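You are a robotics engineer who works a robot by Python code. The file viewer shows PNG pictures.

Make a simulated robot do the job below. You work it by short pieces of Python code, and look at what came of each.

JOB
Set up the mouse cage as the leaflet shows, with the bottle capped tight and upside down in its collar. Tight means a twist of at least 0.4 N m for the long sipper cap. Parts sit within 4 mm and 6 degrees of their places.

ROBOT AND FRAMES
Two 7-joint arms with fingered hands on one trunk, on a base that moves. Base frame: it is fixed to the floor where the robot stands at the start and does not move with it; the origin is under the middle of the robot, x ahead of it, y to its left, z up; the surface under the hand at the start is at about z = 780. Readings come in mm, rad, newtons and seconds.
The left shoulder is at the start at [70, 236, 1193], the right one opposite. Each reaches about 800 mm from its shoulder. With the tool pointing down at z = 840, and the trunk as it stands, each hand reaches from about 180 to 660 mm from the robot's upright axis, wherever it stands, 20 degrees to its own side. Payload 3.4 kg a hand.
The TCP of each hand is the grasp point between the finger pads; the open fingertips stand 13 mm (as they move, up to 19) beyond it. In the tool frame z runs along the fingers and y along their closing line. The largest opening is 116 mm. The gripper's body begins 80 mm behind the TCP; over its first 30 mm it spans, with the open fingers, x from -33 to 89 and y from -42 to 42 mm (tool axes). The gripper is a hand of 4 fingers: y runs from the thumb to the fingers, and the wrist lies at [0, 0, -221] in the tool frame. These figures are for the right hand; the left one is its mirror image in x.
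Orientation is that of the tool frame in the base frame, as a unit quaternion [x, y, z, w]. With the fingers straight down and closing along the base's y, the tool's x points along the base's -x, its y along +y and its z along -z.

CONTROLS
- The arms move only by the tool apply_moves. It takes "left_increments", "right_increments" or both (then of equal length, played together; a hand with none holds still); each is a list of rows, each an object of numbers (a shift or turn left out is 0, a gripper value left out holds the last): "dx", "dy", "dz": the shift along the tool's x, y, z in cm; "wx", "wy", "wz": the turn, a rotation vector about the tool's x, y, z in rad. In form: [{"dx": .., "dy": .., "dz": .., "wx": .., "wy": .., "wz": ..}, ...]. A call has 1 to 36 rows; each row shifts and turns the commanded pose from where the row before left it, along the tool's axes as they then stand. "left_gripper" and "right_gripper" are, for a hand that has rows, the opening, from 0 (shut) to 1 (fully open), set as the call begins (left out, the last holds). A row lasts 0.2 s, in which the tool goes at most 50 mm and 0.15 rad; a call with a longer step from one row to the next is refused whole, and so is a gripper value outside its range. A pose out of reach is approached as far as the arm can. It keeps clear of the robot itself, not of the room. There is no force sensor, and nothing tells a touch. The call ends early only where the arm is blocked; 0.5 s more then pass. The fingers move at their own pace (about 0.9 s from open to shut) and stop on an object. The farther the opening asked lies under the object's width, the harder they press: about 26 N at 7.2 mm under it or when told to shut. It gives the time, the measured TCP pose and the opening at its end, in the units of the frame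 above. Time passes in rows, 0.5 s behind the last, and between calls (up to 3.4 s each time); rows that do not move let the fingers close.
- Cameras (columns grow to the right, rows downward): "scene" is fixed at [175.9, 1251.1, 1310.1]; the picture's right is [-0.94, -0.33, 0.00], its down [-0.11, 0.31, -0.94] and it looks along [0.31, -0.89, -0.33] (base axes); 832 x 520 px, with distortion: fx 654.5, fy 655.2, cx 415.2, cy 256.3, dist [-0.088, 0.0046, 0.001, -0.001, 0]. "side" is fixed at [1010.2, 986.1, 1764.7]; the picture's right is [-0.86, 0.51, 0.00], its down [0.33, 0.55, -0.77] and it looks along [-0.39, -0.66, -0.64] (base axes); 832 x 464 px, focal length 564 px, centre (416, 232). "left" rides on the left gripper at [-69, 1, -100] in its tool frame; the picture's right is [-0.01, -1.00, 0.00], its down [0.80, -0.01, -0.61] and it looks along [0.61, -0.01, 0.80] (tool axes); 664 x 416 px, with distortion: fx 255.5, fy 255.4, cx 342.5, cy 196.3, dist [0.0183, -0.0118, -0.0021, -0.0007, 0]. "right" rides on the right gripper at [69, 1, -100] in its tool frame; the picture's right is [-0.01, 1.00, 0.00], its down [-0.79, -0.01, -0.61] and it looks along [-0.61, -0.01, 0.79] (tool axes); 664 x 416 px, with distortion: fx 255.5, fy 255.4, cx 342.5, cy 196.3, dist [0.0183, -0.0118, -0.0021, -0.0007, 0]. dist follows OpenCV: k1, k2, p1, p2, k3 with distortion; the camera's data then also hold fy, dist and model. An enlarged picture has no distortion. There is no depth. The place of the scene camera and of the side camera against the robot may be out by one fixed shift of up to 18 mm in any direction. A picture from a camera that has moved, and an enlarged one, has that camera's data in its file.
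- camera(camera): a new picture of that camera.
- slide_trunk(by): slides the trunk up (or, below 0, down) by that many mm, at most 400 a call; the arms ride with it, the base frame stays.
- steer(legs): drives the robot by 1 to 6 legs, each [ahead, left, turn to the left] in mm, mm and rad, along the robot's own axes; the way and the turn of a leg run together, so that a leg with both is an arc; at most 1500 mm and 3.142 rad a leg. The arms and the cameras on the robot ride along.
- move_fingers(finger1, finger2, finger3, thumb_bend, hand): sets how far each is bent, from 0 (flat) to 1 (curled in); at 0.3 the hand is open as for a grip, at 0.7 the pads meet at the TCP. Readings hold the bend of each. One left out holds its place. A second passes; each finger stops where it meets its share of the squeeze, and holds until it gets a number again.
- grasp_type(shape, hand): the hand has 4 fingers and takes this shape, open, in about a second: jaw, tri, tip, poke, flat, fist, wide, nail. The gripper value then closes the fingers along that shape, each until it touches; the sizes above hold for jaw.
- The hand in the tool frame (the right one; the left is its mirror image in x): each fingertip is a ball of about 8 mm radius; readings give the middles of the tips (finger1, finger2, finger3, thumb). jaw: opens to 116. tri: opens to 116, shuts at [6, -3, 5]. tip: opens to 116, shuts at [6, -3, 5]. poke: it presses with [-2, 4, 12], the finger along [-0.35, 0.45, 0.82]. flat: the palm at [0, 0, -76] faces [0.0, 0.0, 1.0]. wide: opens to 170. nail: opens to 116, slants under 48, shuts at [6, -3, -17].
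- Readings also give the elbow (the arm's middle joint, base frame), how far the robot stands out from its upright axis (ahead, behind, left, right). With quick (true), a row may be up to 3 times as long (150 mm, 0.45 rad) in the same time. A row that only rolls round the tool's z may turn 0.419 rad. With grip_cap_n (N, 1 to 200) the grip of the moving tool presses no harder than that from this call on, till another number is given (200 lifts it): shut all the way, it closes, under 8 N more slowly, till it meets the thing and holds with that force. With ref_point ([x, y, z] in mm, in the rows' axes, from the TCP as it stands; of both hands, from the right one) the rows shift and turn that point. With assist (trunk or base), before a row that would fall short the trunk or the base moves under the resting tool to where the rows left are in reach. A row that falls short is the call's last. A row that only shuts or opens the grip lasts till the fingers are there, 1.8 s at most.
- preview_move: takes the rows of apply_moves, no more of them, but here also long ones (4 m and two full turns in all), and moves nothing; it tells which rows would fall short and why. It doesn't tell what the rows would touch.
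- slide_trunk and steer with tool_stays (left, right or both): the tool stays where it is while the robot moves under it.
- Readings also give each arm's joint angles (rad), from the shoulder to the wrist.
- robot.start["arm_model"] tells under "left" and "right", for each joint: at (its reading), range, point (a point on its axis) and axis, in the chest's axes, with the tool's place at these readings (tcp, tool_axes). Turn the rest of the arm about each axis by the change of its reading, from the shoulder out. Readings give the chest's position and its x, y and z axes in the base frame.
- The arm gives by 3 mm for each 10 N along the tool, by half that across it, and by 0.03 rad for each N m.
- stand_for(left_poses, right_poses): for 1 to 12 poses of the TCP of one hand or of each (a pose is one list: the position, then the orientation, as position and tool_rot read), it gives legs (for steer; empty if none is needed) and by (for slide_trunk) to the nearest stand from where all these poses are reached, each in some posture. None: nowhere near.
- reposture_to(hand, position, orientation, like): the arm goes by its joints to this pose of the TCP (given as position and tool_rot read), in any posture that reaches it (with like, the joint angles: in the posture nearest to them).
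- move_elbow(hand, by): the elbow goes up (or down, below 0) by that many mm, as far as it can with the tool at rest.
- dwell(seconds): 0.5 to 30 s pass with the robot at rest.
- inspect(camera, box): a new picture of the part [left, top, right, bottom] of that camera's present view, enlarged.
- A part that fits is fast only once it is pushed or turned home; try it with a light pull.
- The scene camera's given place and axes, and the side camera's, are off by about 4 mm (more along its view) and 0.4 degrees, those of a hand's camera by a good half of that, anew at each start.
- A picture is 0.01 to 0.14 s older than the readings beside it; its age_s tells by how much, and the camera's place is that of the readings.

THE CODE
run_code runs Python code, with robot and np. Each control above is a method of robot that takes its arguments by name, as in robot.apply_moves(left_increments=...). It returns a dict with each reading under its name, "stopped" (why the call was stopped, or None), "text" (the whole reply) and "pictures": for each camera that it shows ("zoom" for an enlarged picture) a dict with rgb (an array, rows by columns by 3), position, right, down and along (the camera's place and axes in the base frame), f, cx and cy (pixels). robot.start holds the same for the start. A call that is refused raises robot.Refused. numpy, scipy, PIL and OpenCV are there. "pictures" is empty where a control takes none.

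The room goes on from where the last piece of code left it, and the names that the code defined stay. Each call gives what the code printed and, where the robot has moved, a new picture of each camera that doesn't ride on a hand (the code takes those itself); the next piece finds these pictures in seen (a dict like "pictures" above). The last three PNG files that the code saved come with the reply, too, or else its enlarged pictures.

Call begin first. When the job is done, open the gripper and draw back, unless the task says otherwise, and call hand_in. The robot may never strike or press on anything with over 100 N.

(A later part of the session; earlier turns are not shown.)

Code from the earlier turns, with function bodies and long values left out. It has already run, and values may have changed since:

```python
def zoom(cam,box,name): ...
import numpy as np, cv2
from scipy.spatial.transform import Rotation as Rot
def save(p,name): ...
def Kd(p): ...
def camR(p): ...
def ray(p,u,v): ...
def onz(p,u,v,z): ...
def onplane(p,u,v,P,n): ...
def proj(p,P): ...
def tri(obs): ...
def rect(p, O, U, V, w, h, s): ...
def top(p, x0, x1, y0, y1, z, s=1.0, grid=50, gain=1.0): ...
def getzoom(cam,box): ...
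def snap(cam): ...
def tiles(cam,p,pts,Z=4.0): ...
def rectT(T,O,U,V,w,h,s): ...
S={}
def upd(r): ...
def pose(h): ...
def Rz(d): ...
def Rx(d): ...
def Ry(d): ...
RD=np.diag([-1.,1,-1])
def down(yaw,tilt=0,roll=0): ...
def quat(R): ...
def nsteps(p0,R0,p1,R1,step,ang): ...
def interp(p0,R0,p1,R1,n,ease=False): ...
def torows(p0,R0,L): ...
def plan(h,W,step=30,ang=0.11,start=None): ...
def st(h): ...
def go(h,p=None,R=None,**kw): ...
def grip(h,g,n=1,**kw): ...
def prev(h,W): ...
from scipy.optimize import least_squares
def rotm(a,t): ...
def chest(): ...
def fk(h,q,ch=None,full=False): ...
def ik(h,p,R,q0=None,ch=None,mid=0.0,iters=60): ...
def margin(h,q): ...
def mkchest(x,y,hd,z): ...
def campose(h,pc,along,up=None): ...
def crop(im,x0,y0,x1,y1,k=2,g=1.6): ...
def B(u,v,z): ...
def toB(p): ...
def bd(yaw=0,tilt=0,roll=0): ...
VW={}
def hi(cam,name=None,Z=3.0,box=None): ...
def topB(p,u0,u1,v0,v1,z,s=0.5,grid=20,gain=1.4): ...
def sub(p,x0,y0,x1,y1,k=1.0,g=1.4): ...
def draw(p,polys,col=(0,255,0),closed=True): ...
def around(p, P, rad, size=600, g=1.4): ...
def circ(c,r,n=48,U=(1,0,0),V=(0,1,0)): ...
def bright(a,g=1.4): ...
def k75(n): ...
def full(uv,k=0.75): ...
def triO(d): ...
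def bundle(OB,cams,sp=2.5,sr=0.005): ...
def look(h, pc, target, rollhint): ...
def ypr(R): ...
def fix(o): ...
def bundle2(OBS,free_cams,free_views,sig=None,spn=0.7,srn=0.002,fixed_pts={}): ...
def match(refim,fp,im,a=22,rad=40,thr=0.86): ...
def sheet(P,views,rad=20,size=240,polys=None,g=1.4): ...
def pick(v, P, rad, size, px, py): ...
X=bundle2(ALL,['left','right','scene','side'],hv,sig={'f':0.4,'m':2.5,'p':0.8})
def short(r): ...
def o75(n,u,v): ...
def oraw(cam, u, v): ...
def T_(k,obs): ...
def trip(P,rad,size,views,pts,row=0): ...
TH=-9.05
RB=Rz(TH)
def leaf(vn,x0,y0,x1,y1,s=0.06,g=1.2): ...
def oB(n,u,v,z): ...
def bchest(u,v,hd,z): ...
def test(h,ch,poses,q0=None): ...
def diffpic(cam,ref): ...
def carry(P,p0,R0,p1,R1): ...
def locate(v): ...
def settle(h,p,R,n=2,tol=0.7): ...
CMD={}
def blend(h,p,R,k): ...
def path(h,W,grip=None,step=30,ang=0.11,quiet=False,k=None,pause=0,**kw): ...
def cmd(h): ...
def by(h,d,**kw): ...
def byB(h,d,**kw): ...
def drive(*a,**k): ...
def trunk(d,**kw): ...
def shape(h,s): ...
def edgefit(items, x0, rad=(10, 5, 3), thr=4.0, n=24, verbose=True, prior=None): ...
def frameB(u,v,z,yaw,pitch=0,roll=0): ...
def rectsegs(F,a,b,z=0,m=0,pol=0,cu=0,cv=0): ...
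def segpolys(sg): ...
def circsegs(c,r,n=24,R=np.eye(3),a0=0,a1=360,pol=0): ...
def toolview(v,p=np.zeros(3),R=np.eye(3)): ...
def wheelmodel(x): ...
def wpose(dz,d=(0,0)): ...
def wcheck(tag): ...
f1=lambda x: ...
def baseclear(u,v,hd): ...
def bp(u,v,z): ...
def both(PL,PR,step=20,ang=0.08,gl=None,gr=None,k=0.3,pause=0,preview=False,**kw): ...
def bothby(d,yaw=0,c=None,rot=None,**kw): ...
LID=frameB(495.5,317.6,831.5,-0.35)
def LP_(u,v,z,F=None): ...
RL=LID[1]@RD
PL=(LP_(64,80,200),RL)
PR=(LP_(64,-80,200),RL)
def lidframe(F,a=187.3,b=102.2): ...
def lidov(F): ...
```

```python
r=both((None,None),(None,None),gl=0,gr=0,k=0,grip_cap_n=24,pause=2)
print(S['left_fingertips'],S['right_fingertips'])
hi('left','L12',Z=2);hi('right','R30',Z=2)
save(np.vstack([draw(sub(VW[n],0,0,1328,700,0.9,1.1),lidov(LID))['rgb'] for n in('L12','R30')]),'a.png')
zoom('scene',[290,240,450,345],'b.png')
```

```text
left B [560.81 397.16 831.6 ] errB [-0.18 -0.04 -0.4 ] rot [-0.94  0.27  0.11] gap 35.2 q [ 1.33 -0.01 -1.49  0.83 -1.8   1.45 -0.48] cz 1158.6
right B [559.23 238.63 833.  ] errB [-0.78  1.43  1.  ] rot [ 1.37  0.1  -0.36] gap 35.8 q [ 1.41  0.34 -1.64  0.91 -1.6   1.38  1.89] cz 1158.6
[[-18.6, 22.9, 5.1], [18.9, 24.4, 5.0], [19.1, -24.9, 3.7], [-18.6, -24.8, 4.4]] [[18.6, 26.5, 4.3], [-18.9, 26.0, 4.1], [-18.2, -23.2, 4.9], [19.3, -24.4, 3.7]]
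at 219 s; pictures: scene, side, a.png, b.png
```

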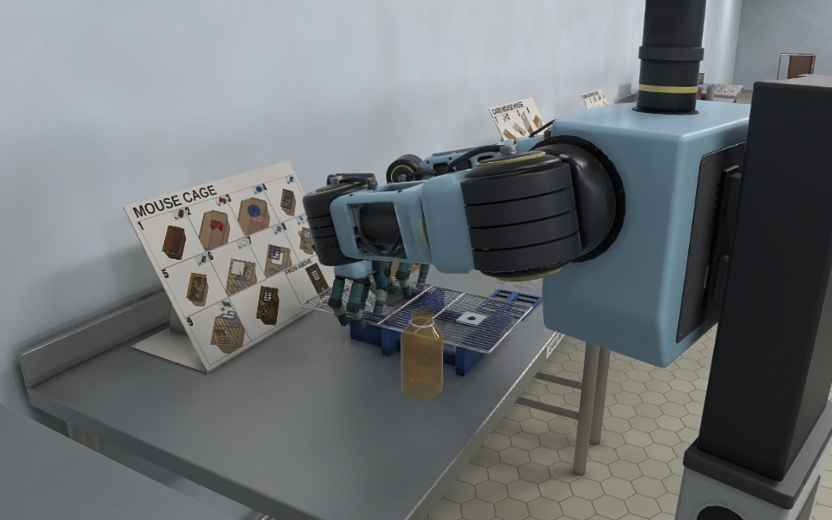

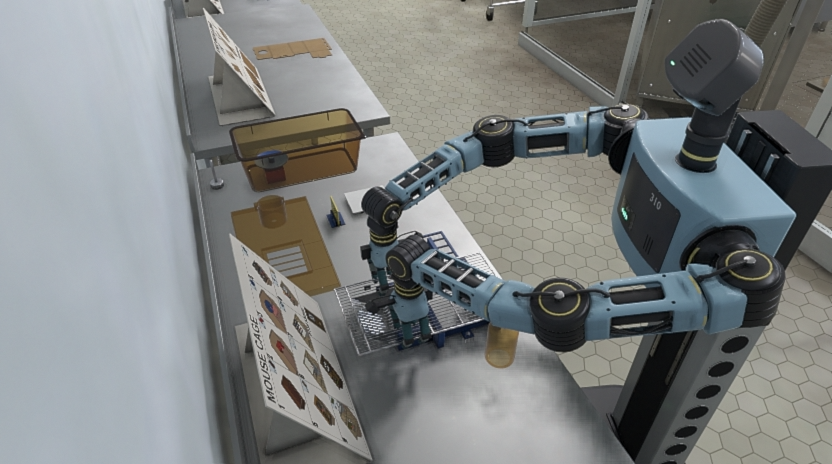

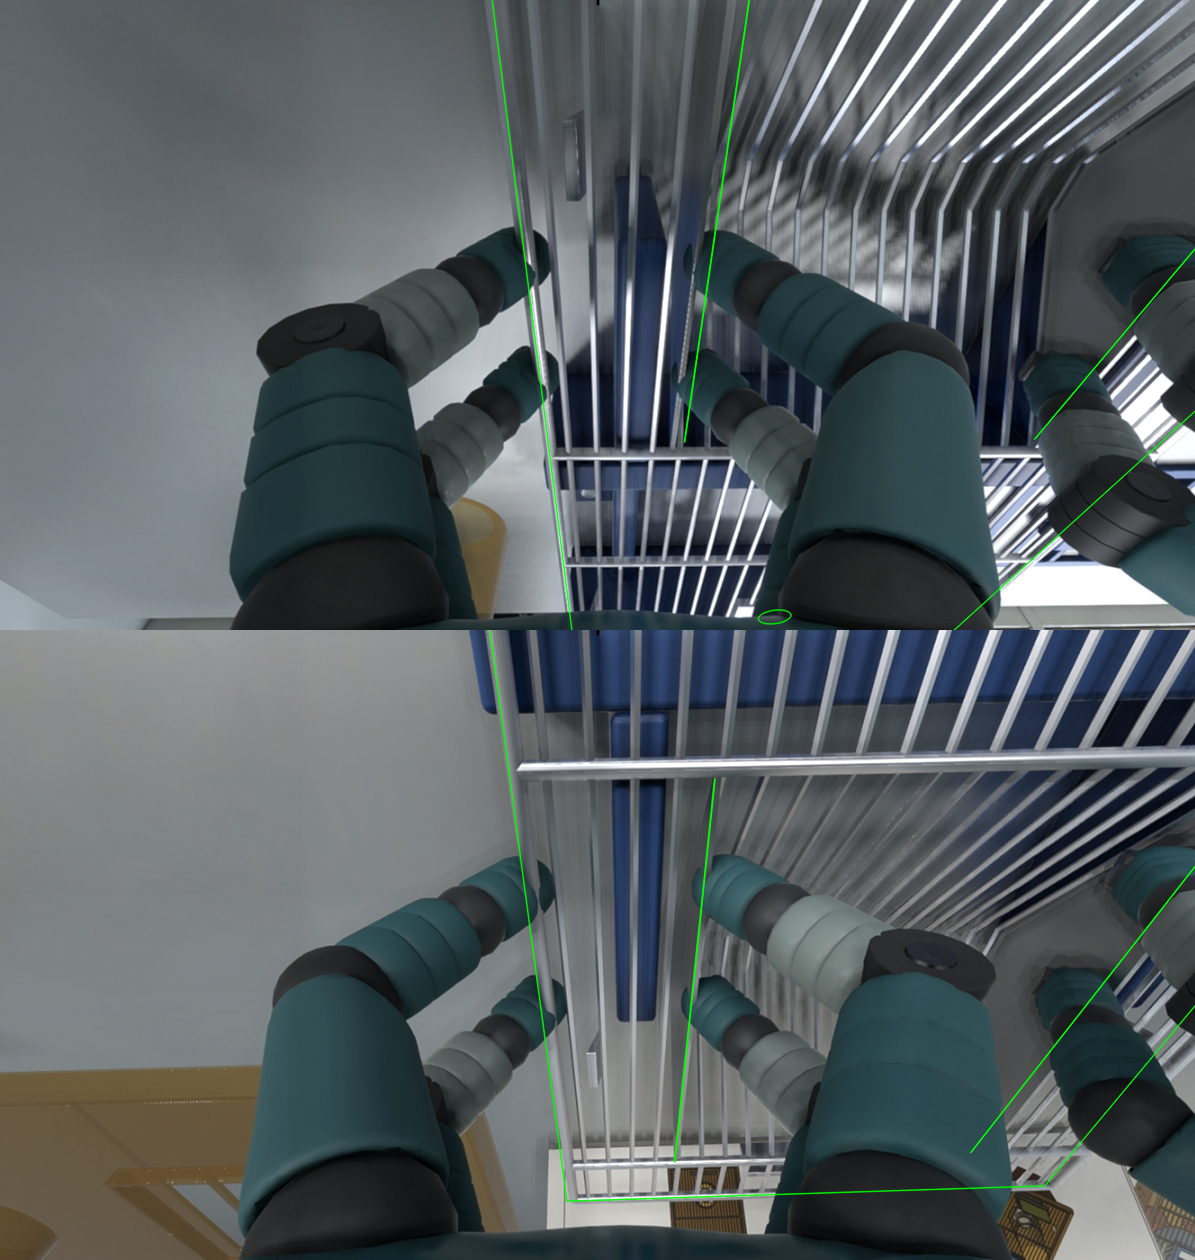

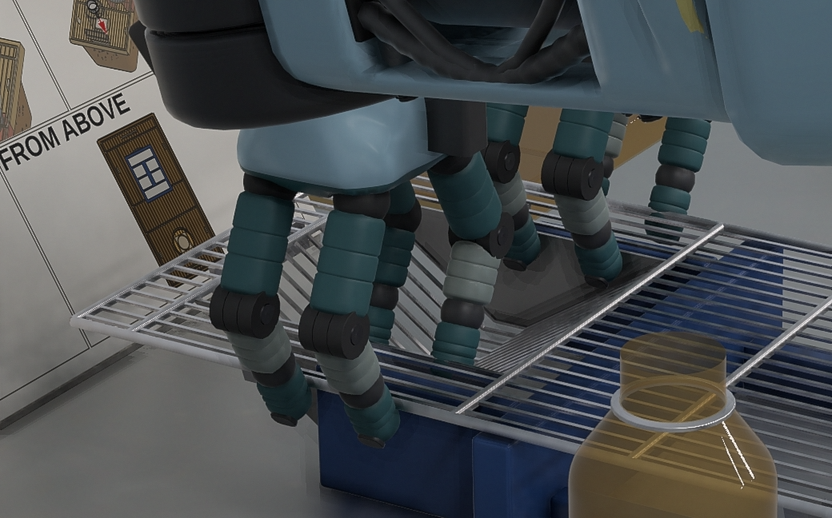

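```python
c0={h:cmd(h) for h in('left','right')}
z0=S['chest position'][2]
trunk(15)
for h in('left','right'):print(h,toB(pose(h)[0]),ypr(pose(h)[1]),S[h+'_finger_gap'])
hi('scene','sc',Z=4,box=[290,230,550,390]);hi('side','sd',Z=4,box=[320,220,540,380])
F=frameB(494,317.6,831.5+15,-0.35)
save(np.vstack([draw(around(VW['sc'],F[0],230,1400,1.6),lidframe(F),(255,0,0))['rgb'][480:1000],draw(around(VW['sd'],F[0],230,1400,1.4),lidframe(F),(255,0,0))['rgb'][270:1100]]),'a.png')
```

```text
chest [109.0, 534.8, 1169.6]
left [560.65 398.14 847.1 ] [-9.29  0.35 -1.29] 34.8
right [558.88 238.28 847.1 ] [-9.64 -0.25  1.17] 36.4
at 221 s; pictures: scene, side, a.png
```

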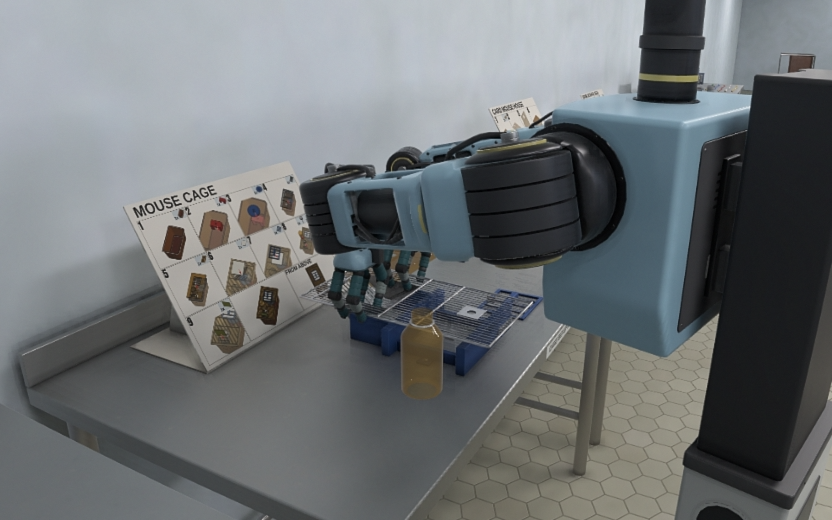

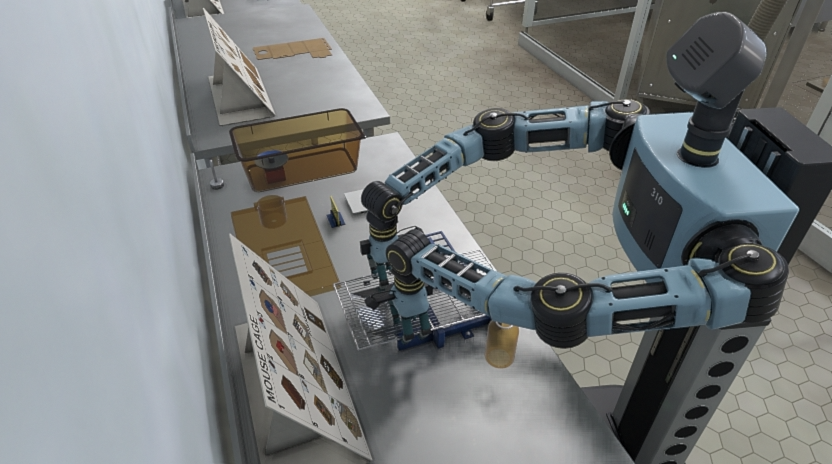

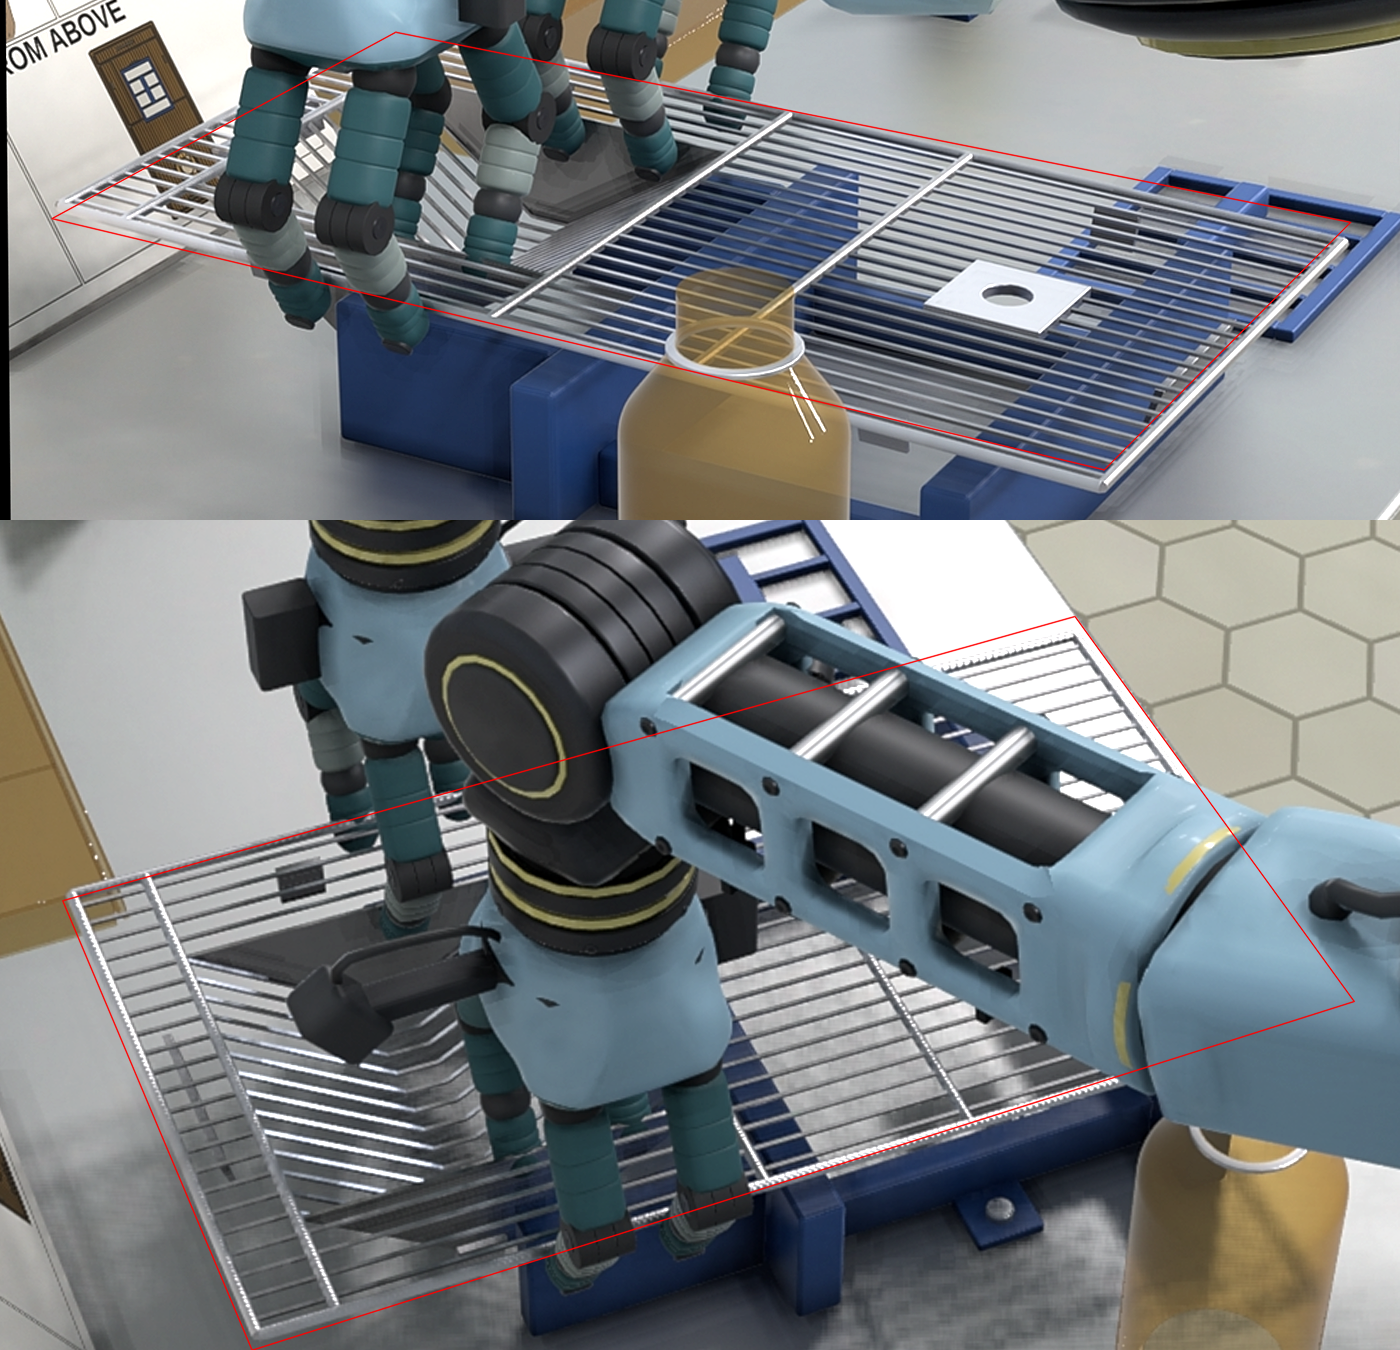

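```python
def corner_pic(F,names,cs=((-187,102),(187,102),(-187,-102),(187,-102)),rad=25,size=250):
    return np.vstack([np.hstack([sheet(LP_(c[0],c[1],0,F),[n],rad,size,polys=lidframe(F)) for c in cs]) for n in names])
upd(robot.dwell(seconds=5))
hi('scene','sc2',Z=4,box=[290,230,550,390])
a=corner_pic(F,['sc','sc2'])
trunk(45)
hi('scene','sc3',Z=4,box=[290,210,550,370])
F2=frameB(494,317.6,831.5+60,-0.35)
save(np.vstack([a,corner_pic(F2,['sc3'])]),'a.png')
for h in('left','right'):print(h,toB(pose(h)[0]),ypr(pose(h)[1]),S[h+'_finger_gap'])
```

```text
chest [109.1, 535.1, 1215.7]
left [561.52 397.78 891.5 ] [-9.18  0.13 -1.27] 34.8
right [559.9  238.84 893.4 ] [-9.64 -0.23  1.4 ] 35.5
at 227 s; pictures: scene, side, a.png
```

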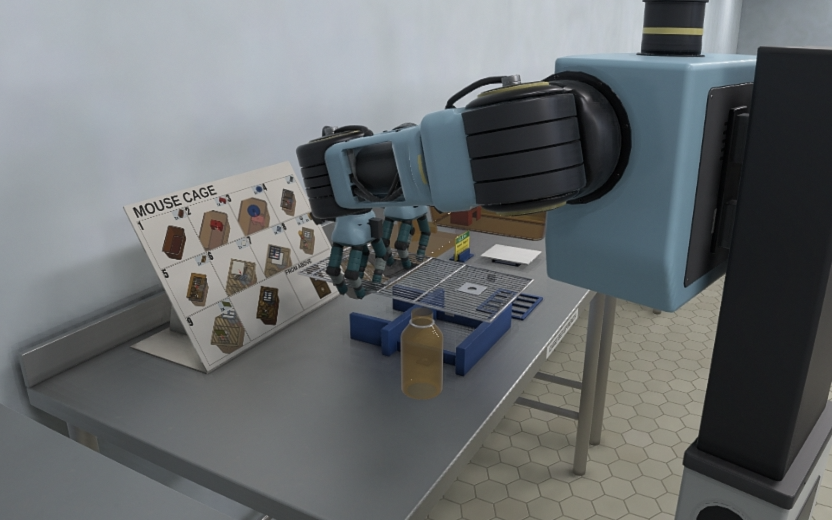

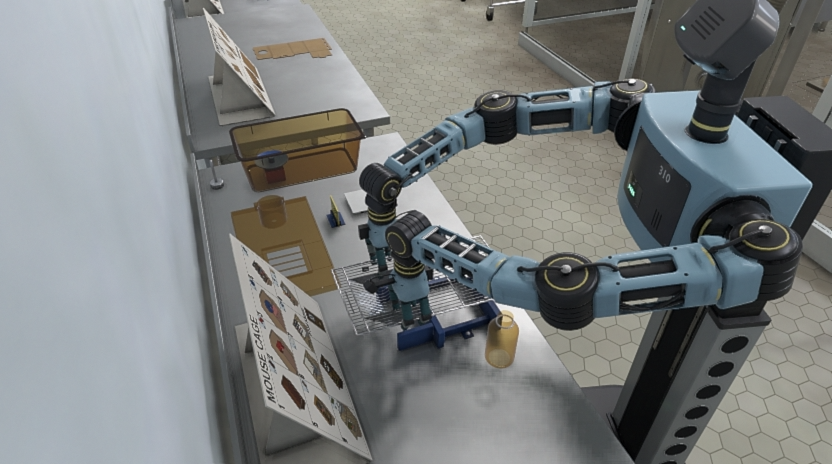

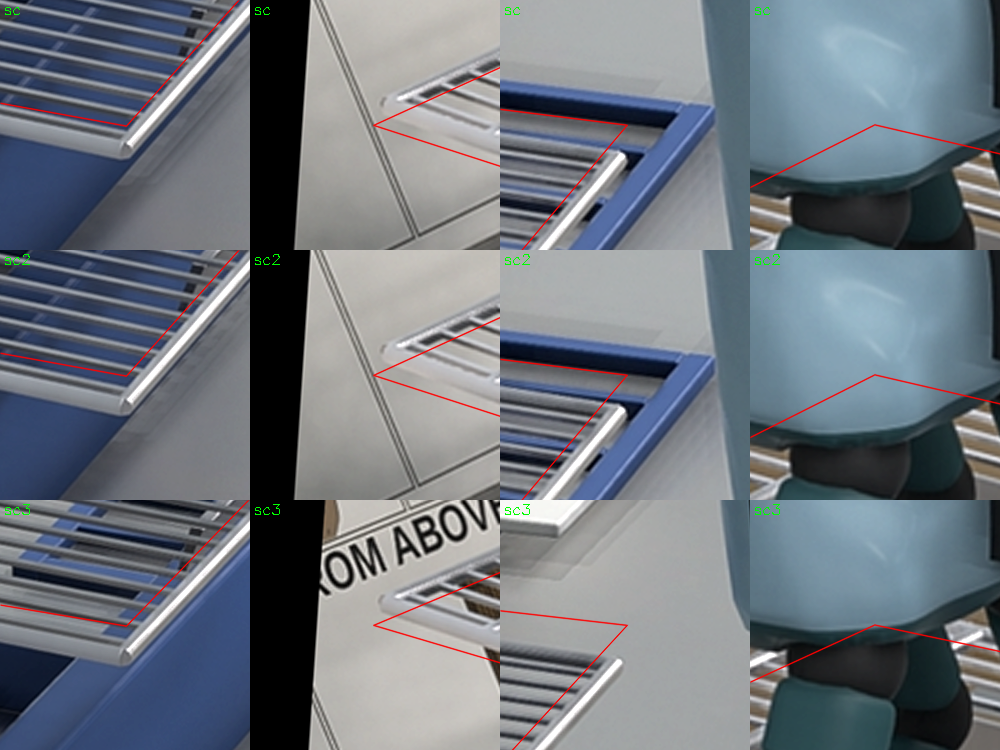

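```python
trunk(105)
def driveto(pts):
    CMD.clear();c,C=chest();x,y,h1=S['robot x, y, heading'];h=np.arctan2(C[1,0],C[0,0]);cur=np.array([x,y,0.]);legs=[]
    for u,v in pts:
        T=B(u,v,0);d=Rz(np.degrees(h)).T@(T-cur);legs.append([float(d[0]),float(d[1]),0]);cur=T
    r=upd(robot.steer(legs=legs));short(r)
    x,y,h1=S['robot x, y, heading'];print('robot at',toB([x,y,0])[:2],np.degrees(h1)-TH,'chest',toB(S['chest position']))
    for h_ in('left','right'):print(h_,toB(pose(h_)[0]),ypr(pose(h_)[1])-[TH,0,0],S[h_+'_finger_gap'])
driveto([(80,-140),(143,-146)])
hi('scene','sc',Z=4,box=[400,100,600,250]);hi('side','sd',Z=4,box=[200,50,408,200])
c=B(627,-382,950)
save(np.vstack([around(VW['sc'],c,240,1400,1.6)['rgb'][400:1000],around(VW['sd'],c,240,1400,1.4)['rgb'][300:1100]]),'a.png')
```

```text
chest [110.2, 535.4, 1318.7]
robot at [ 141.8  -148.34] -15.472593631599231 chest [ 143.29 -148.81 1318.8 ]
left [ 680.69 -300.17  998.6 ] [-0.47 -0.04 -0.46] 35.4
right [ 677.36 -459.17  999.9 ] [-0.93 -0.08  0.35] 35.5
at 234 s; pictures: scene, side, a.png
```

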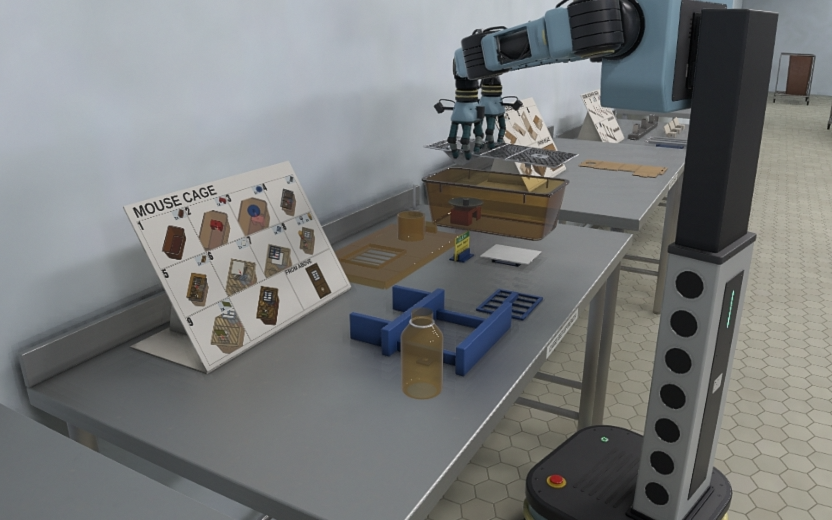

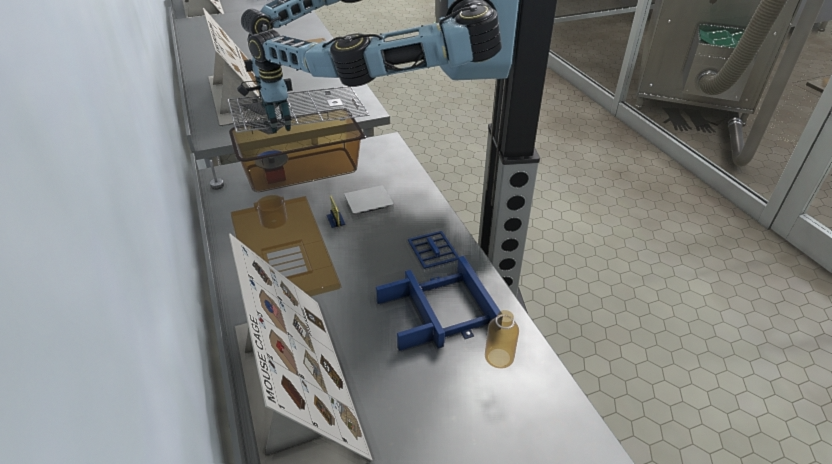

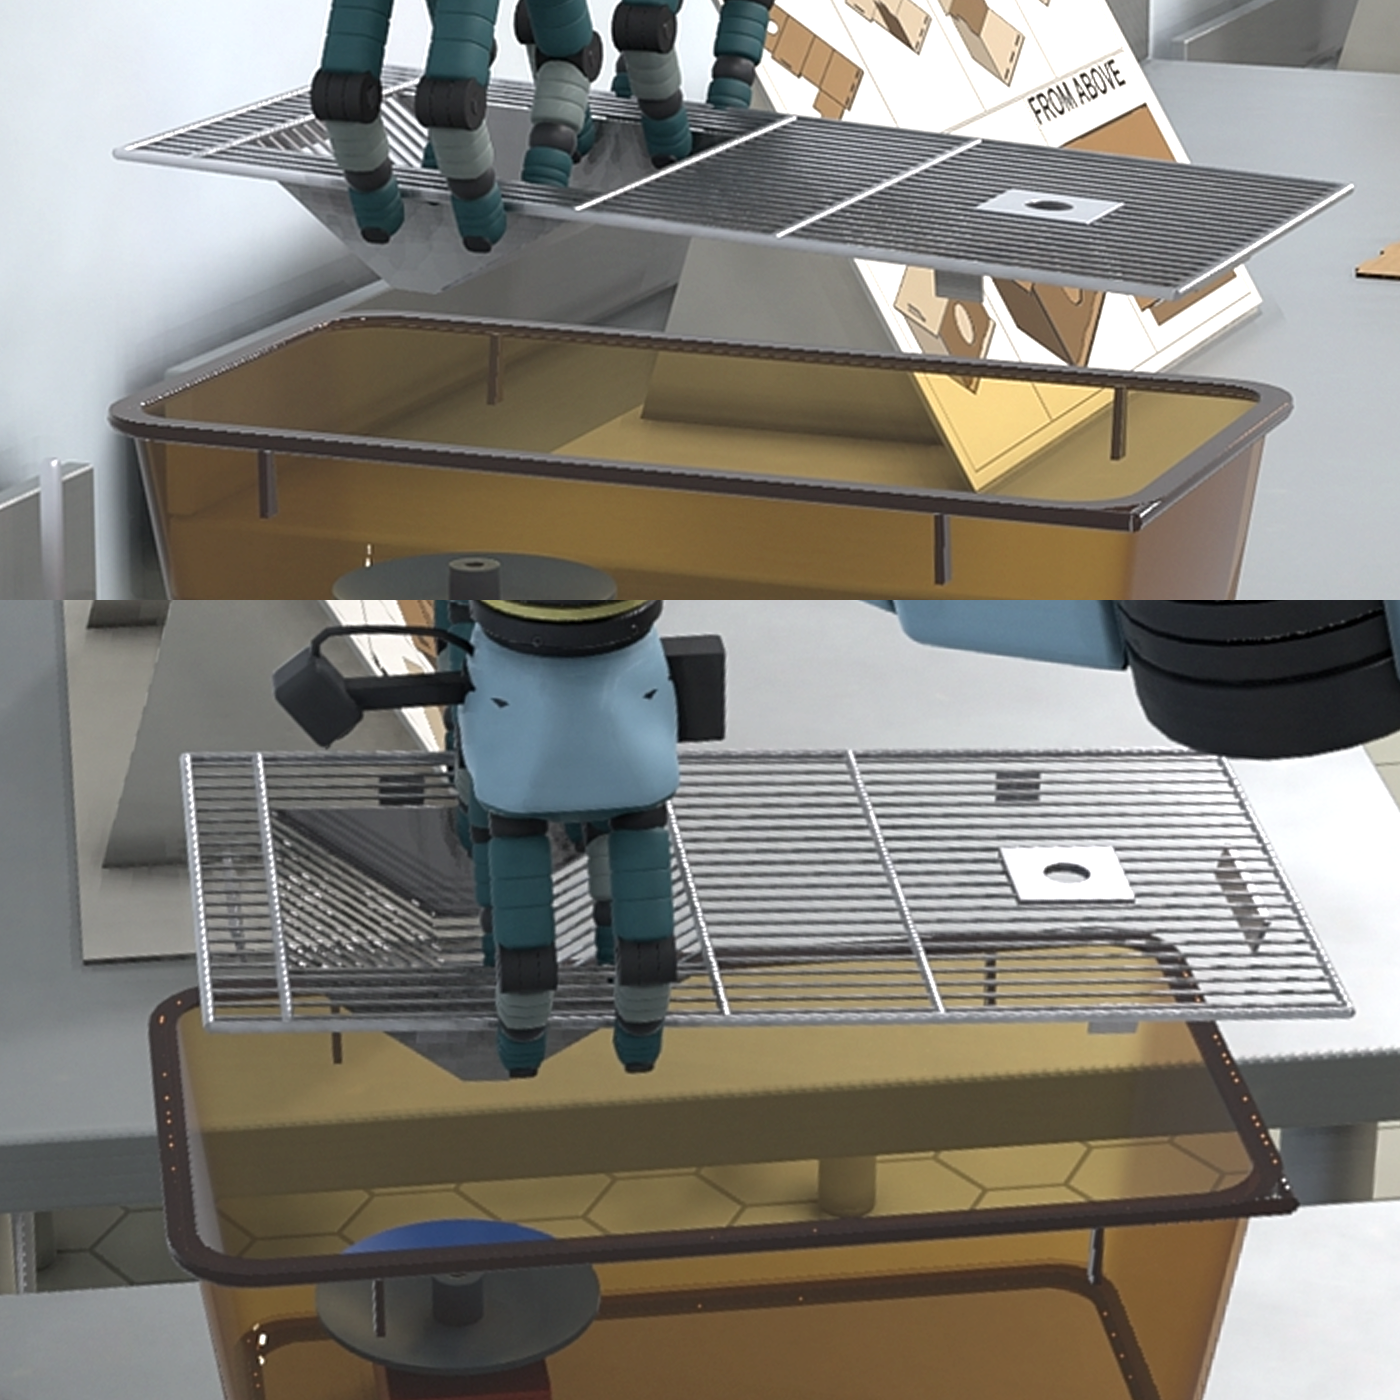

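```python
for k_ in('plNL','plFR','pgrom'):print(k_,LID[1].T@(X[k_]-LID[0]))
LM=dict(FL=(185,100.2,0),NL=(-185,100.2,0),NR=(-185,-100.2,0),FR=(185,-100.2,0),G=(-110.2,0,1.3))
def pnp(obs,x0,model,prior=None):
    def res(x):
        F=frameB(*x);o=[(proj(v,F[0]+F[1]@np.array(model[k],float))[0]-uv)/v['f']*np.linalg.norm(F[0]-v['position']) for v,k,uv in obs]
        if prior is not None:o.append((x-np.array(x0))/np.array(prior))
        return np.concatenate(o)
    s_=least_squares(res,np.array(x0,float));print('pose',s_.x,'res',s_.fun[:2*len(obs)]);return s_.x
def pk_(n,P,rad,size,x,y): return np.array(pick(VW[n],P,rad,size,x,y))
obs=[(VW['sc'],k,pk_('sc',c,240,1400,x,y+400)) for k,x,y in[('FL',119,153),('NL',1178,293),('NR',1351,188),('G',1050,205)]]+[(VW['sd'],k,pk_('sd',c,240,1400,x,y-300)) for k,x,y in[('FL',208,1025),('NL',1350,1013),('FR',186,757),('G',1066,872)]]
xl=pnp(obs,[615,-380,995,0,0,0],LM)
F=frameB(*xl)
hi('left','L13',Z=2);hi('right','R31',Z=2)
save(np.vstack([draw(sub(VW[n],0,0,1328,700,0.9,1.1),lidov(F))['rgb'] for n in('L13','R31')]),'a.png')
```

```text
plNL [-185.63  100.48   -0.58]
plFR [185.   -99.49   0.27]
pgrom [-110.21   -0.08    0.95]
pose [ 611.07 -380.99  996.09   -0.67   -3.05    0.04] res [ 0.32  0.22 -1.1   0.21 -0.87 -0.01 -0.04  0.54  1.23 -0.14 -0.52 -0.98  0.42 -0.47  0.12 -0.02]
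at 234 s; pictures: a.png
```

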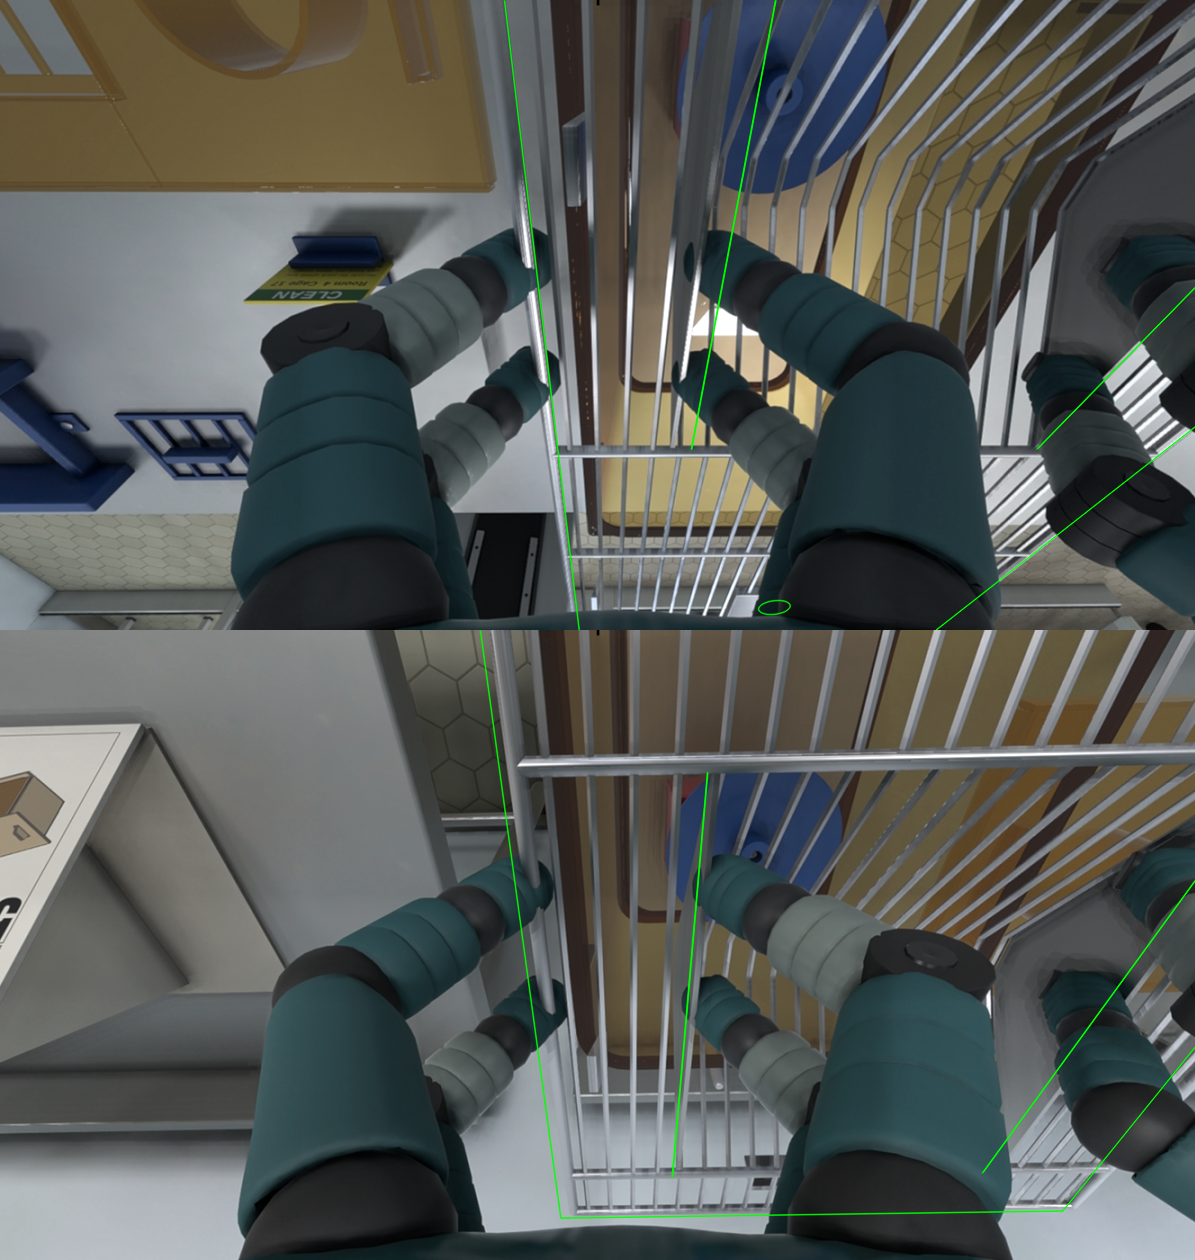

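```python
cl=B(611,-378.9,995.5)
Q=RB@Rz(0.85)@Ry(3.0)@RB.T
bothby([16.4,-3.1,0],c=cl,rot=Q,step=5,ang=0.015)
bothby([0,0,-48],step=8)
def lidshot(tag,z):
    hi('scene','sc'+tag,Z=6,box=[410,130,590,216]);hi('side','sd'+tag,Z=6,box=[220,85,380,165])
    hi('left','L'+tag,Z=3);hi('right','R'+tag,Z=3)
def tubrim(z=914.5,c=(627.4,-382.0)):
    P=[]
    for su,sv,a0 in((1,1,0),(-1,1,90),(-1,-1,180),(1,-1,270)):
        for t in np.radians(np.linspace(a0,a0+90,7)):P.append(B(c[0]+su*157.4+30*np.cos(t),c[1]+sv*72.5+30*np.sin(t),z))
    return [np.array(P)]
lidshot('a',947)
F=frameB(627.4,-382,947.5,0)
save(corner_pic(F,['sca','sda'],rad=20,size=300),'a.png')
save(np.vstack([draw(draw(sub(VW[n],400,0,1992,1060,0.75,1.3),lidframe(F)),tubrim(),(255,0,0))['rgb'] for n in('La','Ra')]),'b.png')
```

```text
left B [ 701.18 -305.51  991.3 ] errB [ 5.2  -3.27 -3.65] rot [ 0.01  0.1  -0.29] gap 34.9 q [ 1.36 -0.29 -1.48  0.24 -1.72  1.44 -0.77] cz 1318.7
right B [ 698.1  -464.17  993.6 ] errB [ 3.02 -2.89 -2.82] rot [ 0.04 -0.24 -0.73] gap 35.5 q [ 1.42  0.14 -1.66  0.53 -1.54  1.43  1.71] cz 1318.7
  >> left hand out of reach, approached as far as the arm can: row 4 (row 4: the arm is stretched; short by 10.0 mm and 0.0 rad)
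left B [ 698.26 -302.43  967.2 ] errB [ 0.72  0.79 21.35] rot [ 0.29 -0.48 -0.09] gap 34.5 q [ 1.34 -0.36 -1.7   0.11 -1.51  1.38 -0.82] cz 1314.9
right B [ 695.99 -461.06  963.3 ] errB [ 0.    1.08 15.73] rot [ 1.03  0.25 -0.42] gap 35.6 q [ 1.37  0.04 -1.73  0.33 -1.46  1.38  1.61] cz 1314.9
at 238 s; pictures: scene, side, a.png, b.png
```

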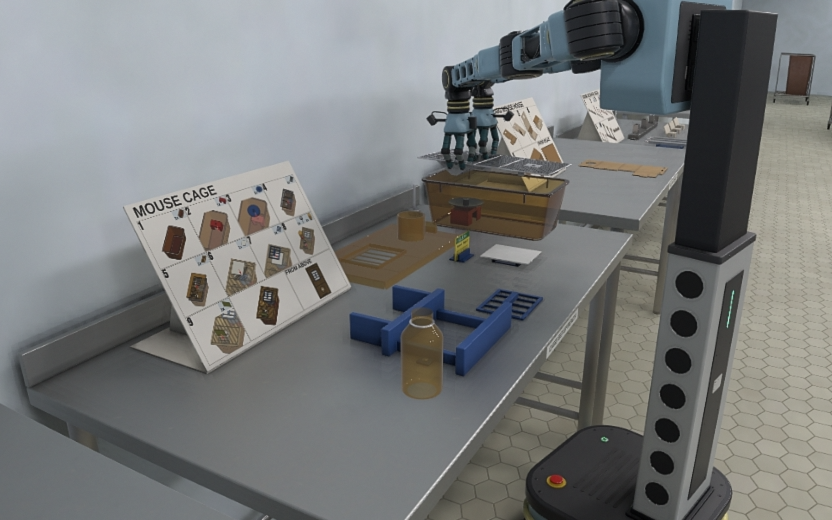

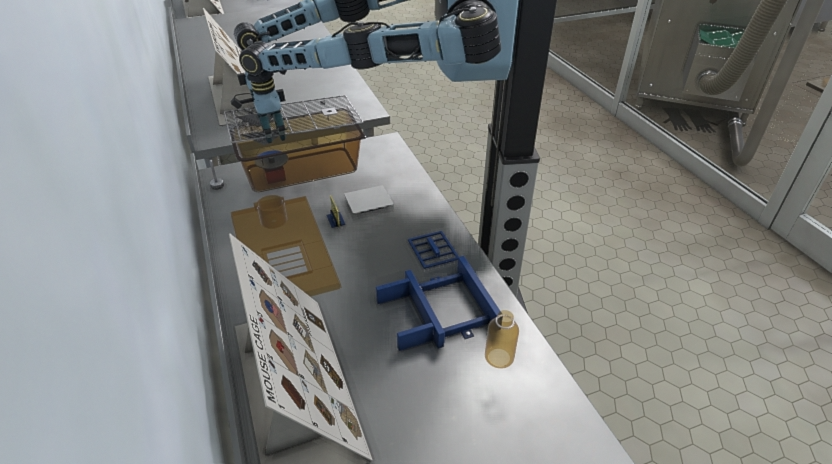

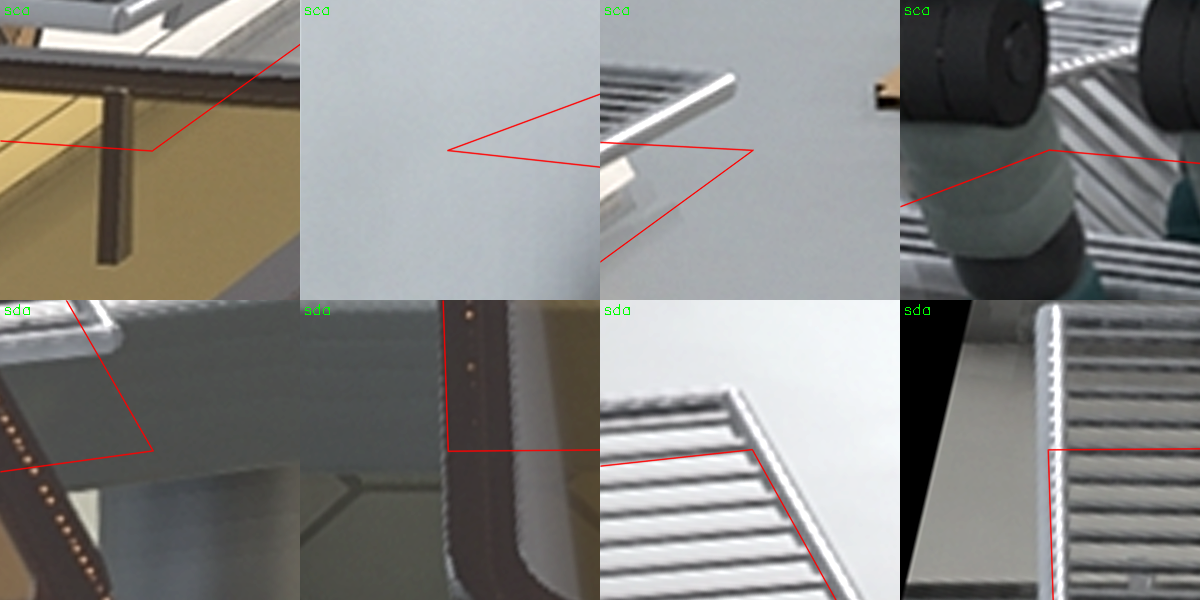

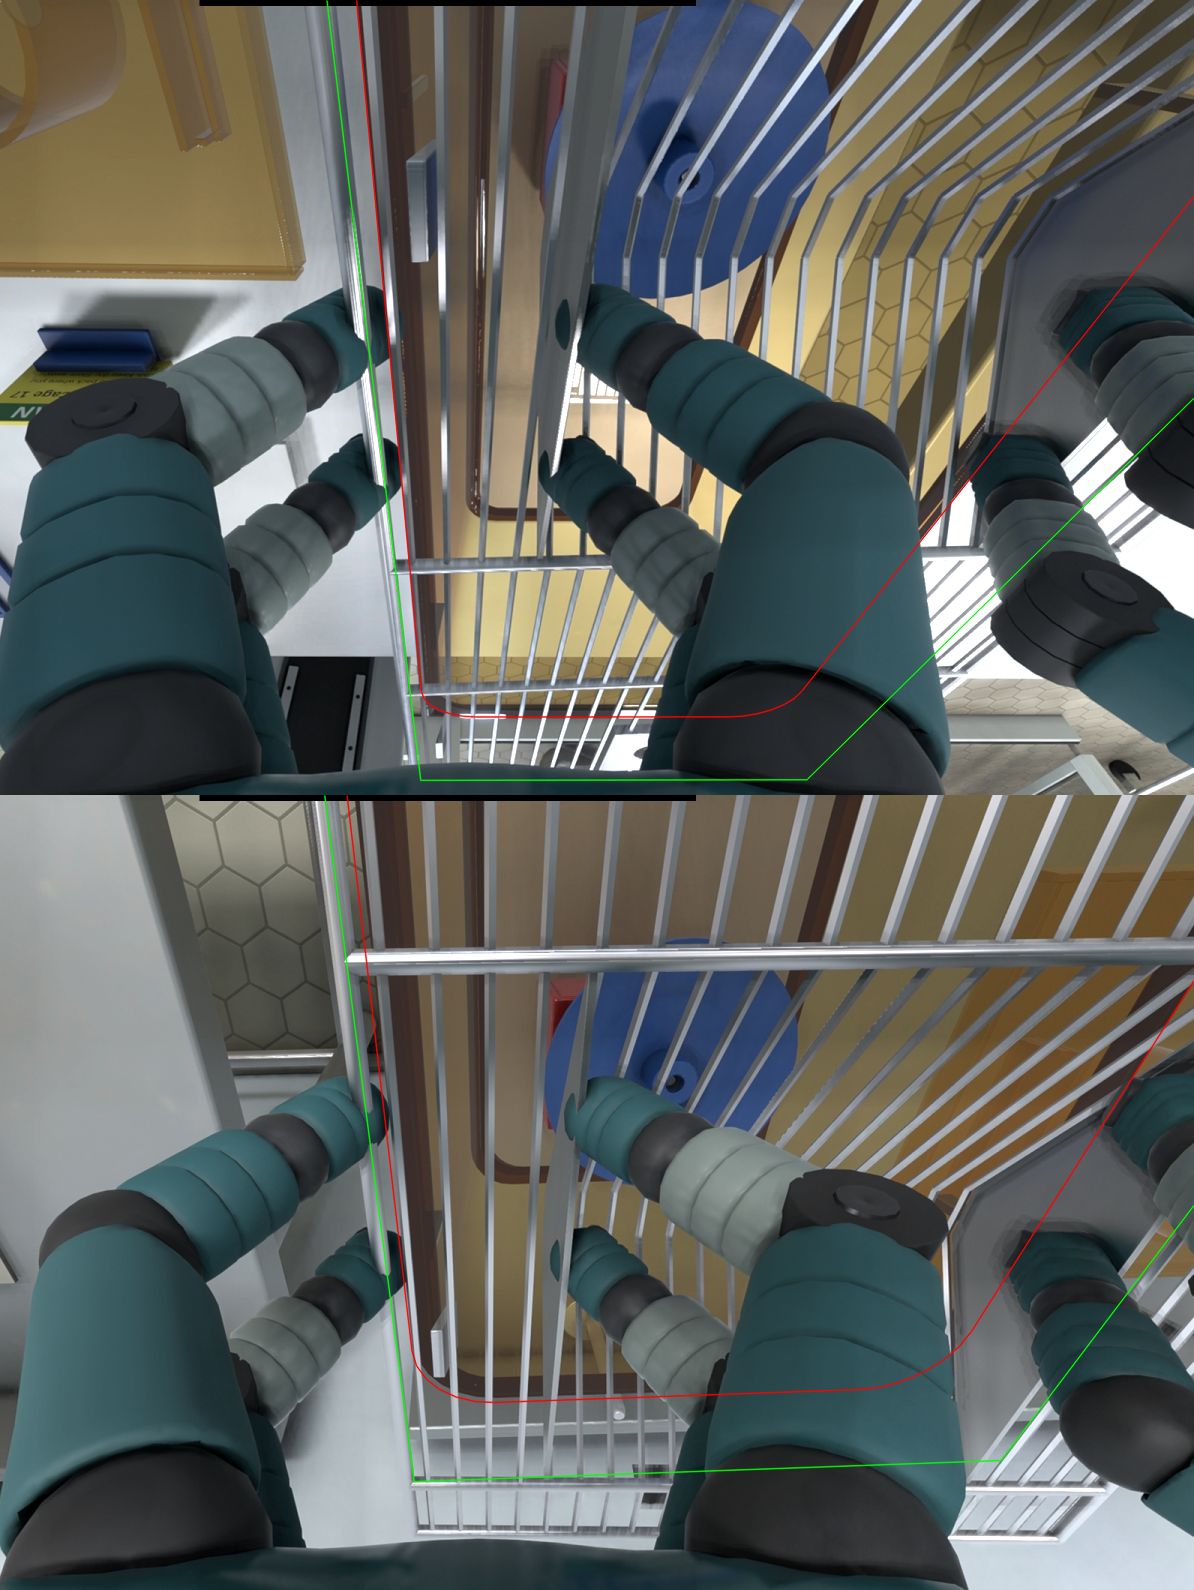

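```python
trunk(-135,tool_stays='both')
for h in('left','right'):print(h,toB(pose(h)[0]),ypr(pose(h)[1])-[TH,0,0],S[h+'_finger_gap'],S[h+'_joint angles'])
lidshot('a',960)
F=frameB(629,-381,963,0)
save(corner_pic(F,['sca','sda'],rad=20,size=300),'a.png')
```

```text
>> left hand out of reach, approached as far as the arm can: row 1
chest [119.5, -169.6, 1305.2]
left [ 699.7  -303.21  966.7 ] [-0.01  2.76  0.01] 34.5 [1.367, -0.333, -1.698, 0.166, -1.51, 1.403, -0.801]
right [ 696.07 -461.56  963.  ] [-0.78  3.11  1.34] 35.6 [1.398, 0.084, -1.738, 0.422, -1.45, 1.386, 1.655]
at 241 s; pictures: scene, side, a.png
```

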